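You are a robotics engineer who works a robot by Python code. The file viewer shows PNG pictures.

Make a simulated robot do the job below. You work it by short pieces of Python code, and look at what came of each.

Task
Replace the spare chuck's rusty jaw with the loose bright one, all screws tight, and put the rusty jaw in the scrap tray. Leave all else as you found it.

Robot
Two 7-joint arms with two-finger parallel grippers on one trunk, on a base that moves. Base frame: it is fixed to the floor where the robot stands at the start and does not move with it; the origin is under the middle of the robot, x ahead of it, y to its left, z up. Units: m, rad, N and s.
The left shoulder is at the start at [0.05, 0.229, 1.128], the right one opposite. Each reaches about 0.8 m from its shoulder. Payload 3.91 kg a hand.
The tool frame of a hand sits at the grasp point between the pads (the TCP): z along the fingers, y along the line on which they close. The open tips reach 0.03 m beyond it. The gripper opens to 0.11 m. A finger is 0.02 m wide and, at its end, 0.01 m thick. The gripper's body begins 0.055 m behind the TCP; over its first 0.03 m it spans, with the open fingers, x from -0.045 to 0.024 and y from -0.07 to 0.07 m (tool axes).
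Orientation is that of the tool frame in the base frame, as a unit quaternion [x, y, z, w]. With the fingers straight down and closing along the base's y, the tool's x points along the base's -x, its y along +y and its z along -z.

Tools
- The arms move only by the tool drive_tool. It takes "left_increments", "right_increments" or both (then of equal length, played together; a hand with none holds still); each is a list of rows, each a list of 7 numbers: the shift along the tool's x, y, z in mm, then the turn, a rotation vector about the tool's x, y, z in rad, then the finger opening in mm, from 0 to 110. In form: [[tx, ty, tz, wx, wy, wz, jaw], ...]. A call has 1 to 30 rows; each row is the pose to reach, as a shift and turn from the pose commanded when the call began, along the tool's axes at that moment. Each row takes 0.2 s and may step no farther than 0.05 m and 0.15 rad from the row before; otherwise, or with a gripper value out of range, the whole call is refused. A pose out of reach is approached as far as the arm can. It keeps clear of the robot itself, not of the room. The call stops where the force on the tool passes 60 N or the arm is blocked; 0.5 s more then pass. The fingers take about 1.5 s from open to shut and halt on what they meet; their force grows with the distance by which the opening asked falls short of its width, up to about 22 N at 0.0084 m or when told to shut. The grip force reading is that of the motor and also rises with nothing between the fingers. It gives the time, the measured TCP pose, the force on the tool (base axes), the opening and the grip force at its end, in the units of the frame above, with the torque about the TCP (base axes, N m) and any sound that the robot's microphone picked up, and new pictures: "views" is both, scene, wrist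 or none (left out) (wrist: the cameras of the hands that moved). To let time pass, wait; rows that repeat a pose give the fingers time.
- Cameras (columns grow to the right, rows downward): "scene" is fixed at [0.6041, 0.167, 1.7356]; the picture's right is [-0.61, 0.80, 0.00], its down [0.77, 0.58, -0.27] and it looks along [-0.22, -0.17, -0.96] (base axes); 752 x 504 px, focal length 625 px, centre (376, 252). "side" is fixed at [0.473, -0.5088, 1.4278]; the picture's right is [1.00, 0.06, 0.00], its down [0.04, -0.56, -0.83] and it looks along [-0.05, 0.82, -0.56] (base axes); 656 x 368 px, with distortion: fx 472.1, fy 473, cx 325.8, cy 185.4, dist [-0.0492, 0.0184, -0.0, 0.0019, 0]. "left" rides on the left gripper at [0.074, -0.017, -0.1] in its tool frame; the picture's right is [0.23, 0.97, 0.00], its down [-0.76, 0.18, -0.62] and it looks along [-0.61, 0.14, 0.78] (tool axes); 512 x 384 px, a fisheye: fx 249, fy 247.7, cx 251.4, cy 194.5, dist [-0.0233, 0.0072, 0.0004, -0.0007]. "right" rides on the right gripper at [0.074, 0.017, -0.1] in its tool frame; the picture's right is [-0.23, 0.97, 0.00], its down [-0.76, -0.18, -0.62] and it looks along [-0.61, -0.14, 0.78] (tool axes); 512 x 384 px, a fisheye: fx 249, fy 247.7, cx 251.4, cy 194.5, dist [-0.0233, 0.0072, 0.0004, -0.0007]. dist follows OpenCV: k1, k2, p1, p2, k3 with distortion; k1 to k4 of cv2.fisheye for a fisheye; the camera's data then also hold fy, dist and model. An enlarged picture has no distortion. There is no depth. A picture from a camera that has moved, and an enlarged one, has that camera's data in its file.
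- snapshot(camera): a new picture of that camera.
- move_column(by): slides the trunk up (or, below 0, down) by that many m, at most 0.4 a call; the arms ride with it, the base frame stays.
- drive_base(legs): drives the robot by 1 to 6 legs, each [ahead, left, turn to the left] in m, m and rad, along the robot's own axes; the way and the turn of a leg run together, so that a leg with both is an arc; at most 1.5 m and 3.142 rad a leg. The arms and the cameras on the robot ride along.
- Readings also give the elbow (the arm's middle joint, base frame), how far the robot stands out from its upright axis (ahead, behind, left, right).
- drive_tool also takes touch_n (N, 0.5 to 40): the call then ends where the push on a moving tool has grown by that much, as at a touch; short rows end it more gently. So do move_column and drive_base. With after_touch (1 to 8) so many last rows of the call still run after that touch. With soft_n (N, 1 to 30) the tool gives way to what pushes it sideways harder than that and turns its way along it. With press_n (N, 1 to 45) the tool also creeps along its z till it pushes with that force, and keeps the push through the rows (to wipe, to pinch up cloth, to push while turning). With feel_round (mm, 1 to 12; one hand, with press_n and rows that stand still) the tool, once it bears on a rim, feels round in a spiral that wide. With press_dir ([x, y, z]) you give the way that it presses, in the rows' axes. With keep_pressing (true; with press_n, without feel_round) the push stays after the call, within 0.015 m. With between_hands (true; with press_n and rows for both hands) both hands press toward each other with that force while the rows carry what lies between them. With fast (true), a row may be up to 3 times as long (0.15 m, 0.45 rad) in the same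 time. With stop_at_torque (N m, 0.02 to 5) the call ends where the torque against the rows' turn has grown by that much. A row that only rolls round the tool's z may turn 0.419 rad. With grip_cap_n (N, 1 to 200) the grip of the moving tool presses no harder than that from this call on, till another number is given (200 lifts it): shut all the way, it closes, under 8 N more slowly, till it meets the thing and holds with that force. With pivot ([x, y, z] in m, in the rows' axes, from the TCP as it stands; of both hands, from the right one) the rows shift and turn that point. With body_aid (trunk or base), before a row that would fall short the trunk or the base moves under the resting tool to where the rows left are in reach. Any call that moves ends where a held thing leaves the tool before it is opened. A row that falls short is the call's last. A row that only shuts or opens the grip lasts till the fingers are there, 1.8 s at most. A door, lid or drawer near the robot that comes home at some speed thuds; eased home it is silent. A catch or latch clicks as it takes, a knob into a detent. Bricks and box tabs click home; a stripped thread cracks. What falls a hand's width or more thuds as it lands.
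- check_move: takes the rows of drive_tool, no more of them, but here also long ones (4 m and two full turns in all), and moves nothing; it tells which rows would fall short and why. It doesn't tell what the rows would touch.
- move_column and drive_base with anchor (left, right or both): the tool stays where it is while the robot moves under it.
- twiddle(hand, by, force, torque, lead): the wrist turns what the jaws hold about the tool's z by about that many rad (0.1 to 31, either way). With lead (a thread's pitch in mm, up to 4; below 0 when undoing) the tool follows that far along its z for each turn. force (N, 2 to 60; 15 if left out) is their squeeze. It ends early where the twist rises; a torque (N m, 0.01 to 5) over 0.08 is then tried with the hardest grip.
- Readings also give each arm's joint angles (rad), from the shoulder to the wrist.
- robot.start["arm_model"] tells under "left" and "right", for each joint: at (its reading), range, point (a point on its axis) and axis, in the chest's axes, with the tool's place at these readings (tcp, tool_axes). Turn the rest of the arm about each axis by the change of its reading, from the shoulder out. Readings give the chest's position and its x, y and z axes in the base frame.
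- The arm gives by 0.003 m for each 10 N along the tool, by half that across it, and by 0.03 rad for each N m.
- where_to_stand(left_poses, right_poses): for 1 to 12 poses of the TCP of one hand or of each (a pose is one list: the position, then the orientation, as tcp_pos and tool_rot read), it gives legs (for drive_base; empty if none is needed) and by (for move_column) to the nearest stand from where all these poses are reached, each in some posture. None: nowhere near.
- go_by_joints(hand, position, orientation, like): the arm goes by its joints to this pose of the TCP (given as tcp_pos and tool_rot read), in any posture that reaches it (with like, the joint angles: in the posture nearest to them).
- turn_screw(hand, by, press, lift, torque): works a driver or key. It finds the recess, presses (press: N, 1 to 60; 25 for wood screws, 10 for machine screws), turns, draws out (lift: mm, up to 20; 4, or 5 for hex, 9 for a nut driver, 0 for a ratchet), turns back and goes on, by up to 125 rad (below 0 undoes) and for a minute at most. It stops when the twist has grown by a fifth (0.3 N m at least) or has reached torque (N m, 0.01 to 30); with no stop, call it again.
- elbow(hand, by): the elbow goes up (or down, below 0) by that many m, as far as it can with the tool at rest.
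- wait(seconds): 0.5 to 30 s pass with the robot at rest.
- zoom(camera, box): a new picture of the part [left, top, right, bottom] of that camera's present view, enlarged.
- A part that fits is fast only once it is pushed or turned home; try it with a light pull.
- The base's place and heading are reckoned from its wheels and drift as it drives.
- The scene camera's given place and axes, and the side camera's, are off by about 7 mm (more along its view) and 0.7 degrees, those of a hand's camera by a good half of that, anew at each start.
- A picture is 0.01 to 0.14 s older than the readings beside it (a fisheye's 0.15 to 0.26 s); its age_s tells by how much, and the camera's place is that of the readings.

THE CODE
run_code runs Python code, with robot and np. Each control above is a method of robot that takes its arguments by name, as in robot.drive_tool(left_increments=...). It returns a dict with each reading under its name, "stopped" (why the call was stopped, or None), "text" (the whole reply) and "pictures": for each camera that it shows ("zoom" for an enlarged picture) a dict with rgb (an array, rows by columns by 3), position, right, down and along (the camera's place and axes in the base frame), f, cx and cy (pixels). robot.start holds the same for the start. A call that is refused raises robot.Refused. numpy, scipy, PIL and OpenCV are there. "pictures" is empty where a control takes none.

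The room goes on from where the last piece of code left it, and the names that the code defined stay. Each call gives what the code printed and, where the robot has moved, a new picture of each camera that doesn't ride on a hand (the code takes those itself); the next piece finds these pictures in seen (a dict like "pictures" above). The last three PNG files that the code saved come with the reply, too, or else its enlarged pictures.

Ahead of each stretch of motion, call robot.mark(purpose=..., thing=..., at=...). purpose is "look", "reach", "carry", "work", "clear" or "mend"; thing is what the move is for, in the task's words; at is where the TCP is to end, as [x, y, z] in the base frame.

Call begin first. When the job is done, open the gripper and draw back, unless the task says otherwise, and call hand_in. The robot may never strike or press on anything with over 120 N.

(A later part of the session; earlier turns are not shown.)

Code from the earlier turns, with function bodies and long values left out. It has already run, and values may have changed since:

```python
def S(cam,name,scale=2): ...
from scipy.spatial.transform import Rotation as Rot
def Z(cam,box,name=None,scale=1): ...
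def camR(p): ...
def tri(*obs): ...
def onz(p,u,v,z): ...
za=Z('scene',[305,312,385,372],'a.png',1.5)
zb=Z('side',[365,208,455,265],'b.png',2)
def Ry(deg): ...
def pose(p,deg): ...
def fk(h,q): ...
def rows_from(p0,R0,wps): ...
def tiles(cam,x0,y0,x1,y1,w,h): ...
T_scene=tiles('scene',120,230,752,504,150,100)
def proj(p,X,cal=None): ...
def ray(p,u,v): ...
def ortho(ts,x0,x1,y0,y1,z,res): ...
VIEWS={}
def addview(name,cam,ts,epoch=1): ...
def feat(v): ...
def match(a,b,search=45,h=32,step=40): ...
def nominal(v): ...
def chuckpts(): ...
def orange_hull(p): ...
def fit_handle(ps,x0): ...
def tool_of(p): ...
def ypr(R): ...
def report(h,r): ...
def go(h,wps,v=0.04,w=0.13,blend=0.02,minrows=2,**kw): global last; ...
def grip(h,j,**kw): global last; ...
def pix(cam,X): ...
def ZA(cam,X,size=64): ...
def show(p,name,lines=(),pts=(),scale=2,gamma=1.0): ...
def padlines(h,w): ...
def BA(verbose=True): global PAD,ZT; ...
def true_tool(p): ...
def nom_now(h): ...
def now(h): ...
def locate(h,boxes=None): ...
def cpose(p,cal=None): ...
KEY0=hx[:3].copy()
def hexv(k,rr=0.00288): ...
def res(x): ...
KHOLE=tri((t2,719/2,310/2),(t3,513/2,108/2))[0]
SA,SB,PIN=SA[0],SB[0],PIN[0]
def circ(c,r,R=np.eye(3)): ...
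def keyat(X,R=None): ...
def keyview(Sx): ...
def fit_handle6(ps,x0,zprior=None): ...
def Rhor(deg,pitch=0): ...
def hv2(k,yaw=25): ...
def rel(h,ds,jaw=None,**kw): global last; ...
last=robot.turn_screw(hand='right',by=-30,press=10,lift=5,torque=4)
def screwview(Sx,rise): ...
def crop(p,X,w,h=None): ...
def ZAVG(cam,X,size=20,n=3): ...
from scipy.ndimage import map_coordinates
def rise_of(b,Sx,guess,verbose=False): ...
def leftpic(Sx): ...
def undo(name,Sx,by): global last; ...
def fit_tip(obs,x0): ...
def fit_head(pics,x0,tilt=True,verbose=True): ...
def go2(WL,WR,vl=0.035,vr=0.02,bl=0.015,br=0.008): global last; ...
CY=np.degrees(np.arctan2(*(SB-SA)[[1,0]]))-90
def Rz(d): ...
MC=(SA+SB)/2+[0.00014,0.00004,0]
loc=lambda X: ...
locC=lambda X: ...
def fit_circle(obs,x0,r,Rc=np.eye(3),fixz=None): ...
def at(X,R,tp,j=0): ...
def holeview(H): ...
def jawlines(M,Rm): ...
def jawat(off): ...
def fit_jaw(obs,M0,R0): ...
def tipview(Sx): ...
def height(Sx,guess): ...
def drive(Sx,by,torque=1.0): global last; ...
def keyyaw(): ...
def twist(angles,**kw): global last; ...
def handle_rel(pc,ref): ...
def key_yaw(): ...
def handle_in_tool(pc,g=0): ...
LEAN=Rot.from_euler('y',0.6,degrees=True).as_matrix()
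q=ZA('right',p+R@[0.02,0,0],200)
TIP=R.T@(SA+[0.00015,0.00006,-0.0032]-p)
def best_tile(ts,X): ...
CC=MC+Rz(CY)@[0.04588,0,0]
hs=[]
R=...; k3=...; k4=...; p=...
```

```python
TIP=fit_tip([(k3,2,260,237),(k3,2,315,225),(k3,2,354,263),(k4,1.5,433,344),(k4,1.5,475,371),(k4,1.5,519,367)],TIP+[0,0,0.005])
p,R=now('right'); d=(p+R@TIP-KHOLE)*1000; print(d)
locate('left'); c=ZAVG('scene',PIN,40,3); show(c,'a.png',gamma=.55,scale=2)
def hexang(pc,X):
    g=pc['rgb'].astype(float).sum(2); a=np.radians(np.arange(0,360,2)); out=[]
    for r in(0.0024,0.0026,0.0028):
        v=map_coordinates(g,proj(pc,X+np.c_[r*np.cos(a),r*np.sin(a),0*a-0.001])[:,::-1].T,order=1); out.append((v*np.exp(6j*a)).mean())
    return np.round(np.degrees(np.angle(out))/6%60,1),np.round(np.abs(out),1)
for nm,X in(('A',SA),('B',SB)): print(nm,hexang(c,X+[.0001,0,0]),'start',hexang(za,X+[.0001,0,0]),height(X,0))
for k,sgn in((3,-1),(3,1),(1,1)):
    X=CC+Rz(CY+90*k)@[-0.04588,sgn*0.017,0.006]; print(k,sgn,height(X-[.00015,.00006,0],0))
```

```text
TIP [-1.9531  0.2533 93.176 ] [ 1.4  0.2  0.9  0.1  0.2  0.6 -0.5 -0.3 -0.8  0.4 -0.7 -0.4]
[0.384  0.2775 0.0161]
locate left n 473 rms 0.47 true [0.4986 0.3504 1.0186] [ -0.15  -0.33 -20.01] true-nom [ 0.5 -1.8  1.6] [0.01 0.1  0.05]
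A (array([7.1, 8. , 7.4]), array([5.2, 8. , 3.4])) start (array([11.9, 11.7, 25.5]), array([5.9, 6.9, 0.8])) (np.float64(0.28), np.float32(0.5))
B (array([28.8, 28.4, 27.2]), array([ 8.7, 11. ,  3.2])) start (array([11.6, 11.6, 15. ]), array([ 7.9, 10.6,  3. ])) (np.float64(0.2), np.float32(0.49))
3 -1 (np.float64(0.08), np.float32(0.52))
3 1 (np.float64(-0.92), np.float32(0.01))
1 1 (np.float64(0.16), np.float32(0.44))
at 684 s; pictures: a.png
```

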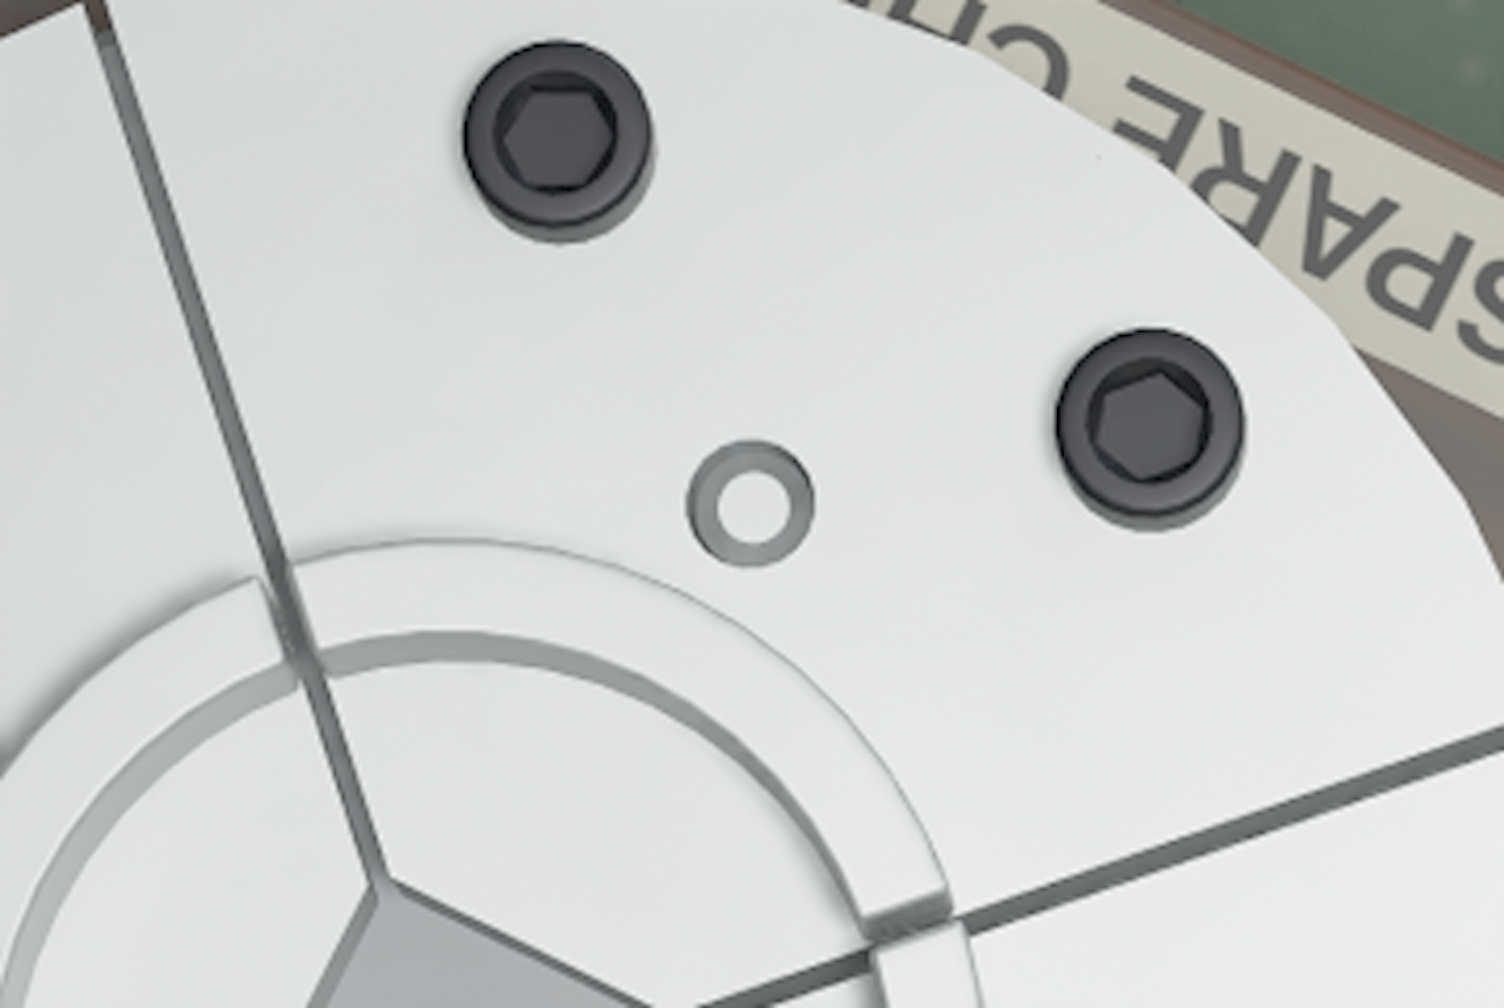

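```python
rel('right',[(-0.35,-0.3,-1),(-0.35,-0.3,-4),(-0.35,-0.4,-12),(-0.35,-0.5,-22),(-0.35,-0.6,-32),(-0.35,-0.6,-38.6)],touch_n=4)
p,R=locate('right'); depth=(KHOLE-(p+R@TIP))[2]*1000; print('depth',depth); assert depth>33
END=np.array([0.43,-0.17,1.12])
robot.mark(purpose='clear',thing='T-handle hex key',at=list(map(float,END)))
grip('right',34); p,R=now('right')
go('right',[(p+[0,0,0.07],R,40),(END,Ry(-50),60)],v=0.04,blend=0.012)
robot.wait(seconds=1.0)
zb2=Z('side',[365,208,455,265],'a.png',2); zk6=Z('side',[465,235,585,350],'b.png',1.5); zt4=Z('side',[295,50,475,175],'c.png',2)
for nm,X in(('A',SA),('B',SB)):
    f0=fit_head([zb,za],X,verbose=False); f1=fit_head([zb2,Z('scene',[305,312,385,372])],X,verbose=False); print(nm,'now - start (mm)',((f1-f0)*1000).round(2))
c,Rh=fit_handle6([ZA('side',KEY0,70),ZA('scene',KEY0,80)],(KEY0,Rz(11.6))); print('key now - start',(c-KEY0)*1000,Rot.from_matrix(Rh).as_euler('xyz',degrees=True))
```

```text
right t 686.0 stop None | pos [ 0.7247 -0.0195  0.9626] rpy [  0.06   0.26 -78.33] F [1.0, 0.1, -0.1] T [0.0, 0.02, -0.02] w 0.0152 gf 22.4 q [1.403, 0.412, -1.442, 1.079, -1.728, 1.548, -1.119]
    ["right joints allow a turn about the tool's z of: [4.189, -1.745]"]
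locate right n 282 rms 0.75 true [ 0.7247 -0.0187  0.9665] [  0.13   0.4  -78.24] true-nom [-1.6 -0.2  2.8] [-0.04 -0.   -0.07]
depth 37.14133771328487
right t 686.5 stop None | pos [ 0.725  -0.0181  0.9676] rpy [ -0.04   0.4  -78.15] F [-1.2, 0.5, 0.0] T [0.01, -0.02, 0.0] w 0.0341 gf 0.1 q [1.405, 0.412, -1.44, 1.079, -1.726, 1.55, -1.119]
    ["right joints allow a turn about the tool's z of: [4.189, -1.745]"]
right t 689.7 stop None | pos [ 0.4277 -0.1688  1.1203] rpy [  0.34  -0.32 -50.05] F [0.1, 0.2, -0.5] T [-0.01, 0.02, 0.03] w 0.061 gf 0.1 q [1.546, 1.457, -1.138, 2.347, -1.286, 1.855, -1.339]
    ["right joints allow a turn about the tool's z of: [4.363, -1.571]"]
A now - start (mm) [-0.01  0.   -0.  ]
B now - start (mm) [-0.02  0.04 -0.06]
rms px 0.33
key now - start [-0.009   3.6882  0.1091] [-2.3956  0.125  11.7516]
at 691 s; pictures: scene, side, a.png, b.png, c.png
```

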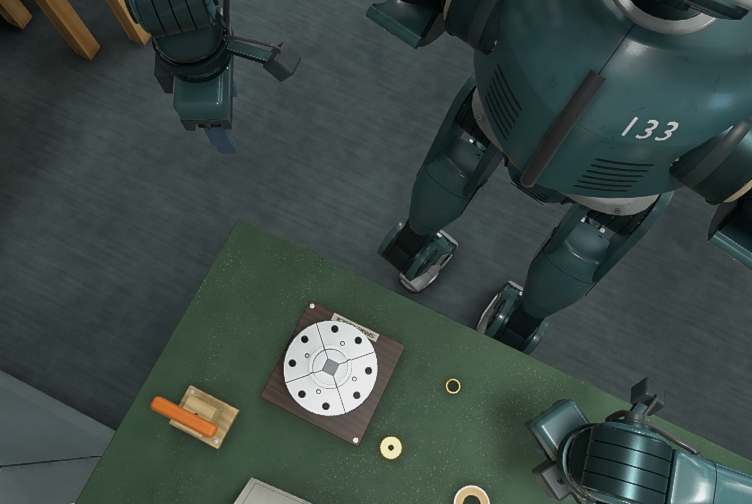

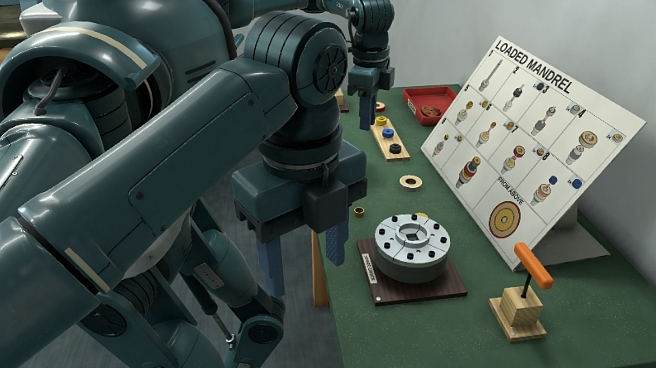

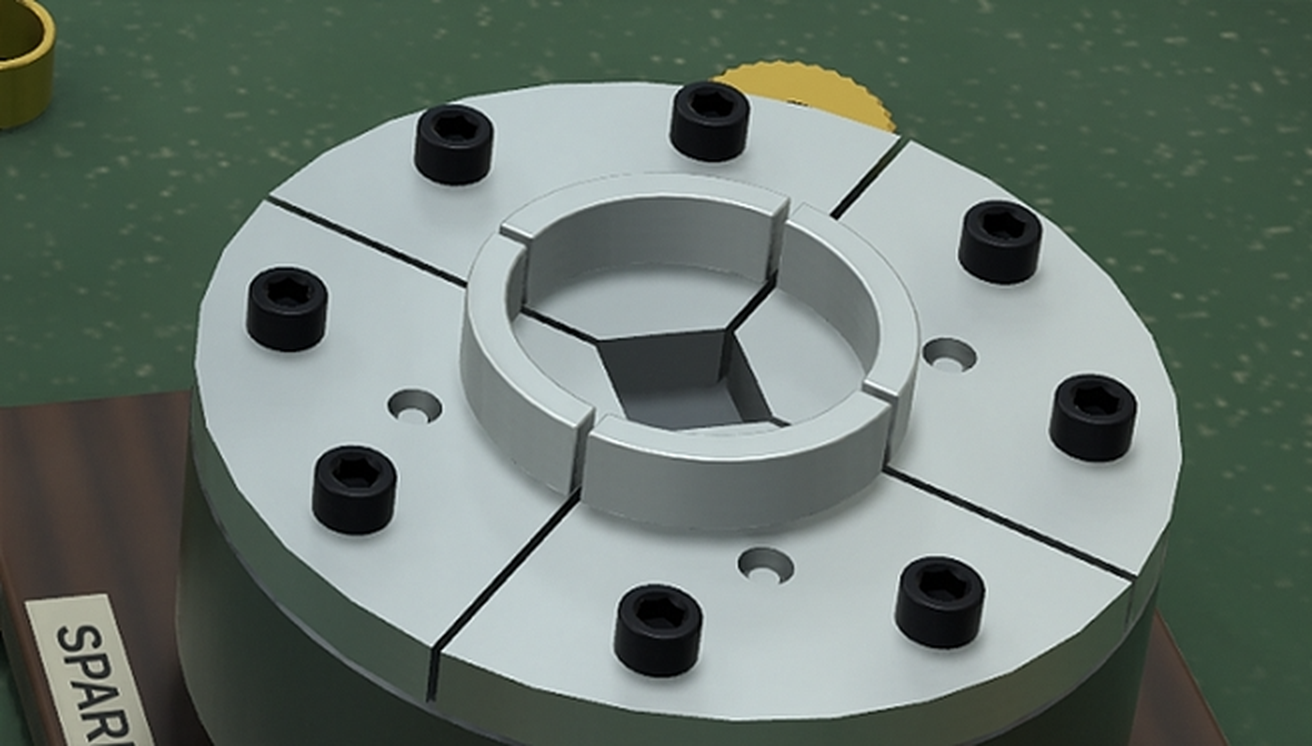

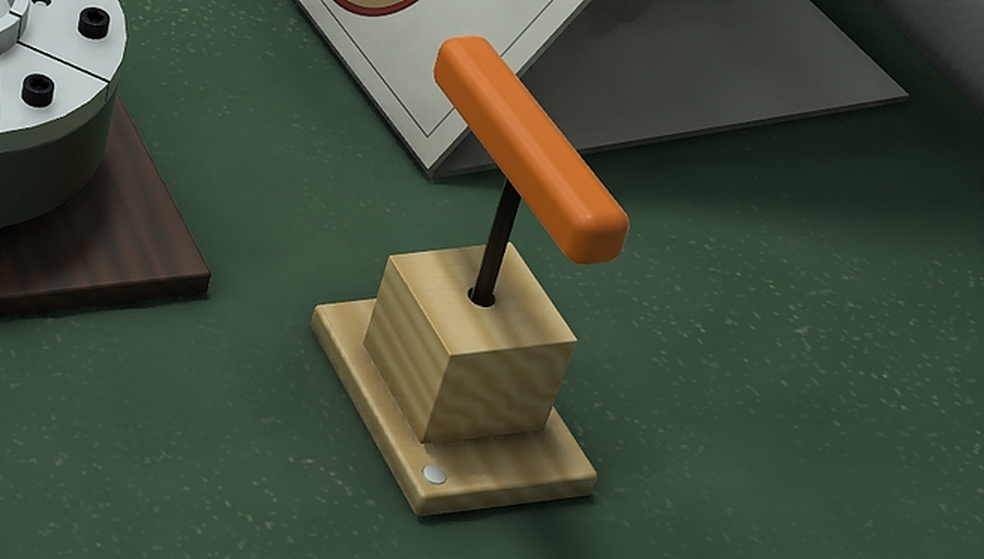

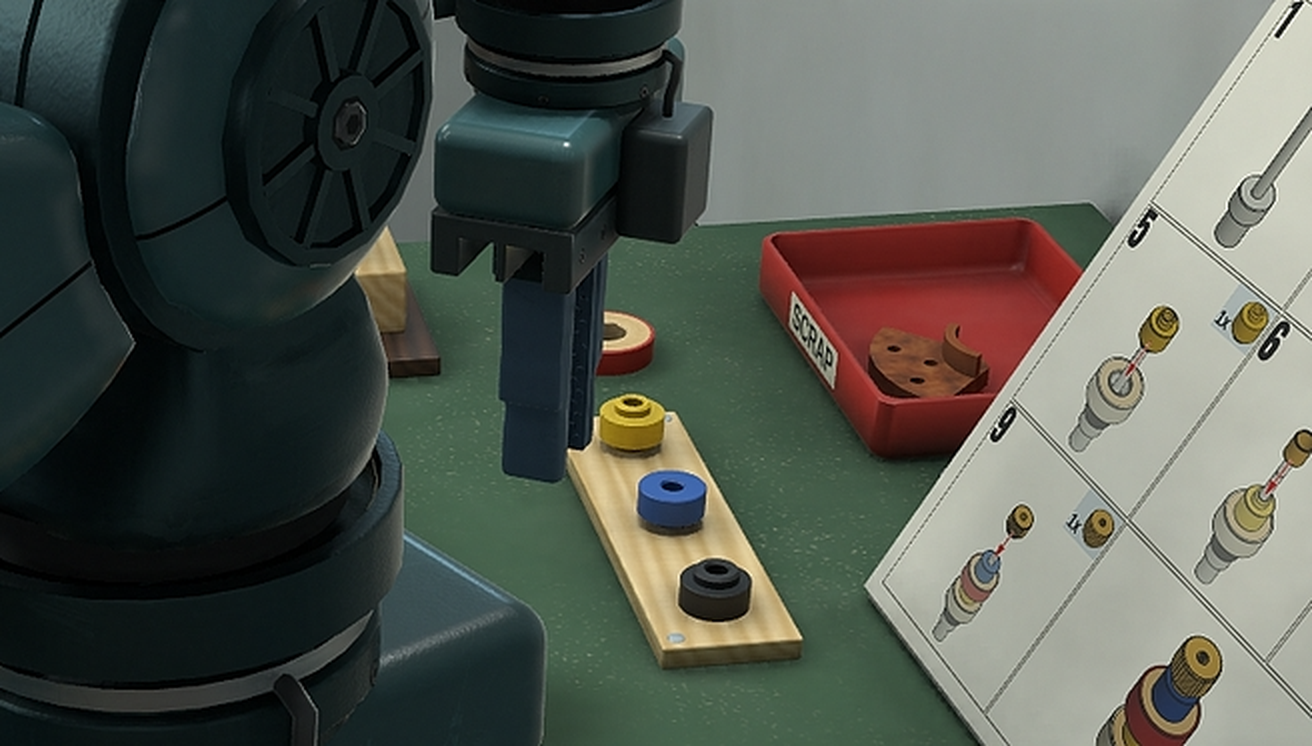

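```python
robot.mark(purpose='clear',thing='left hand, away from the bench',at=[0.45,0.35,1.11])
go('left',[([0.45,0.35,1.11],Ry(0),70)],v=0.035)
S('left','a.png')
print(last['left_grip_width'],last['right_grip_width'])
```

```text
left t 692.1 stop None | pos [0.4501 0.3487 1.1101] rpy [-0.02 -0.16  0.13] F [0.0, -0.3, 1.1] T [0.01, 0.01, -0.01] w 0.07 gf 0.1 q [1.637, 1.018, -1.278, 2.328, -1.302, 1.798, -1.794]
    ["left joints allow a turn about the tool's z of: [1.222, -4.887]"]
0.07 0.061
at 692 s; pictures: scene, side, a.png
```

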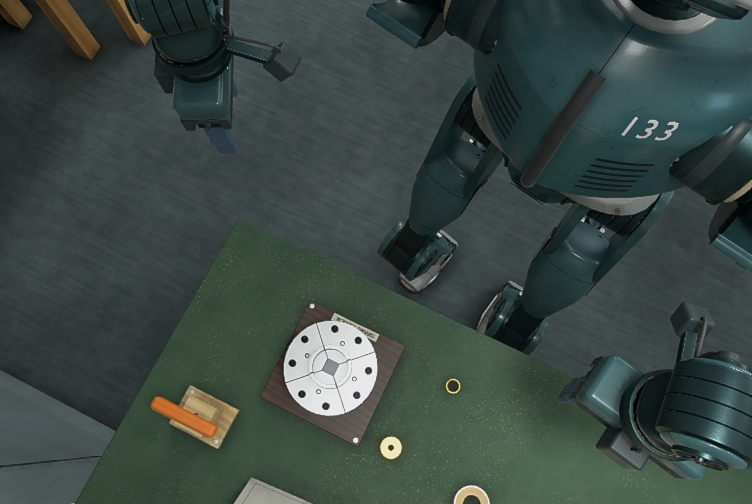

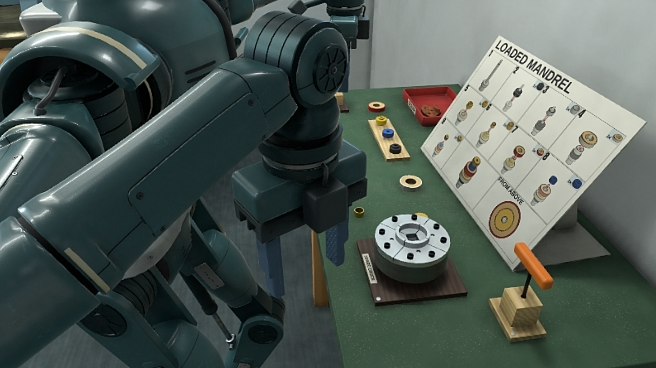

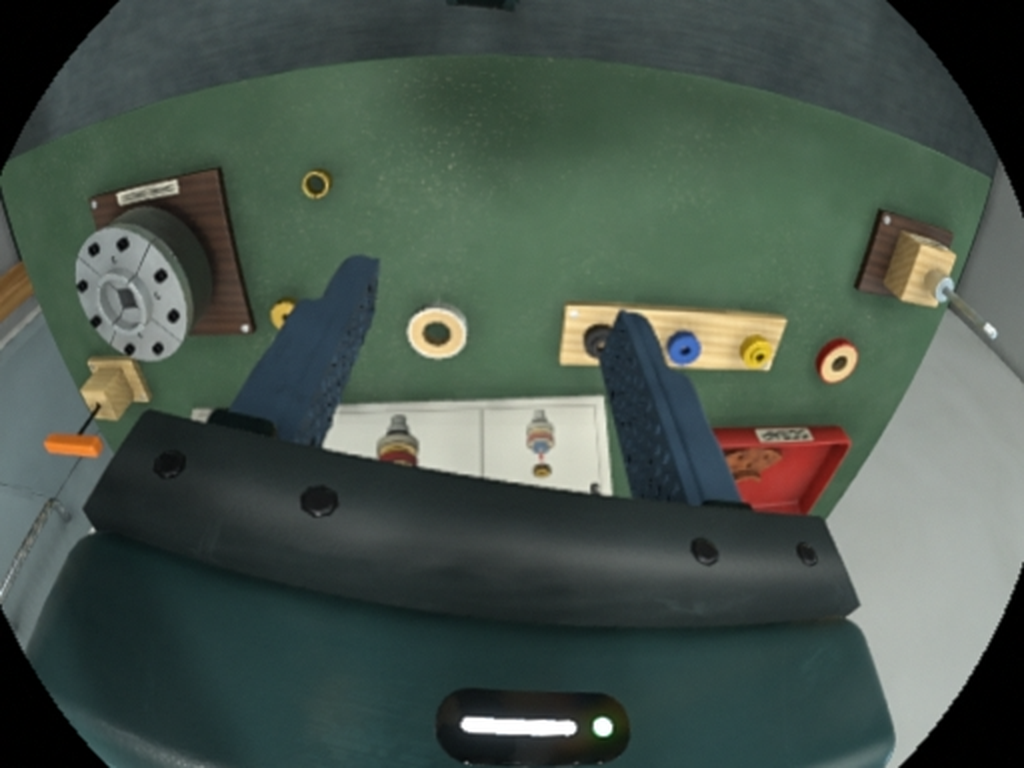

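Request:
hand_in()

```text
Handed in.
```

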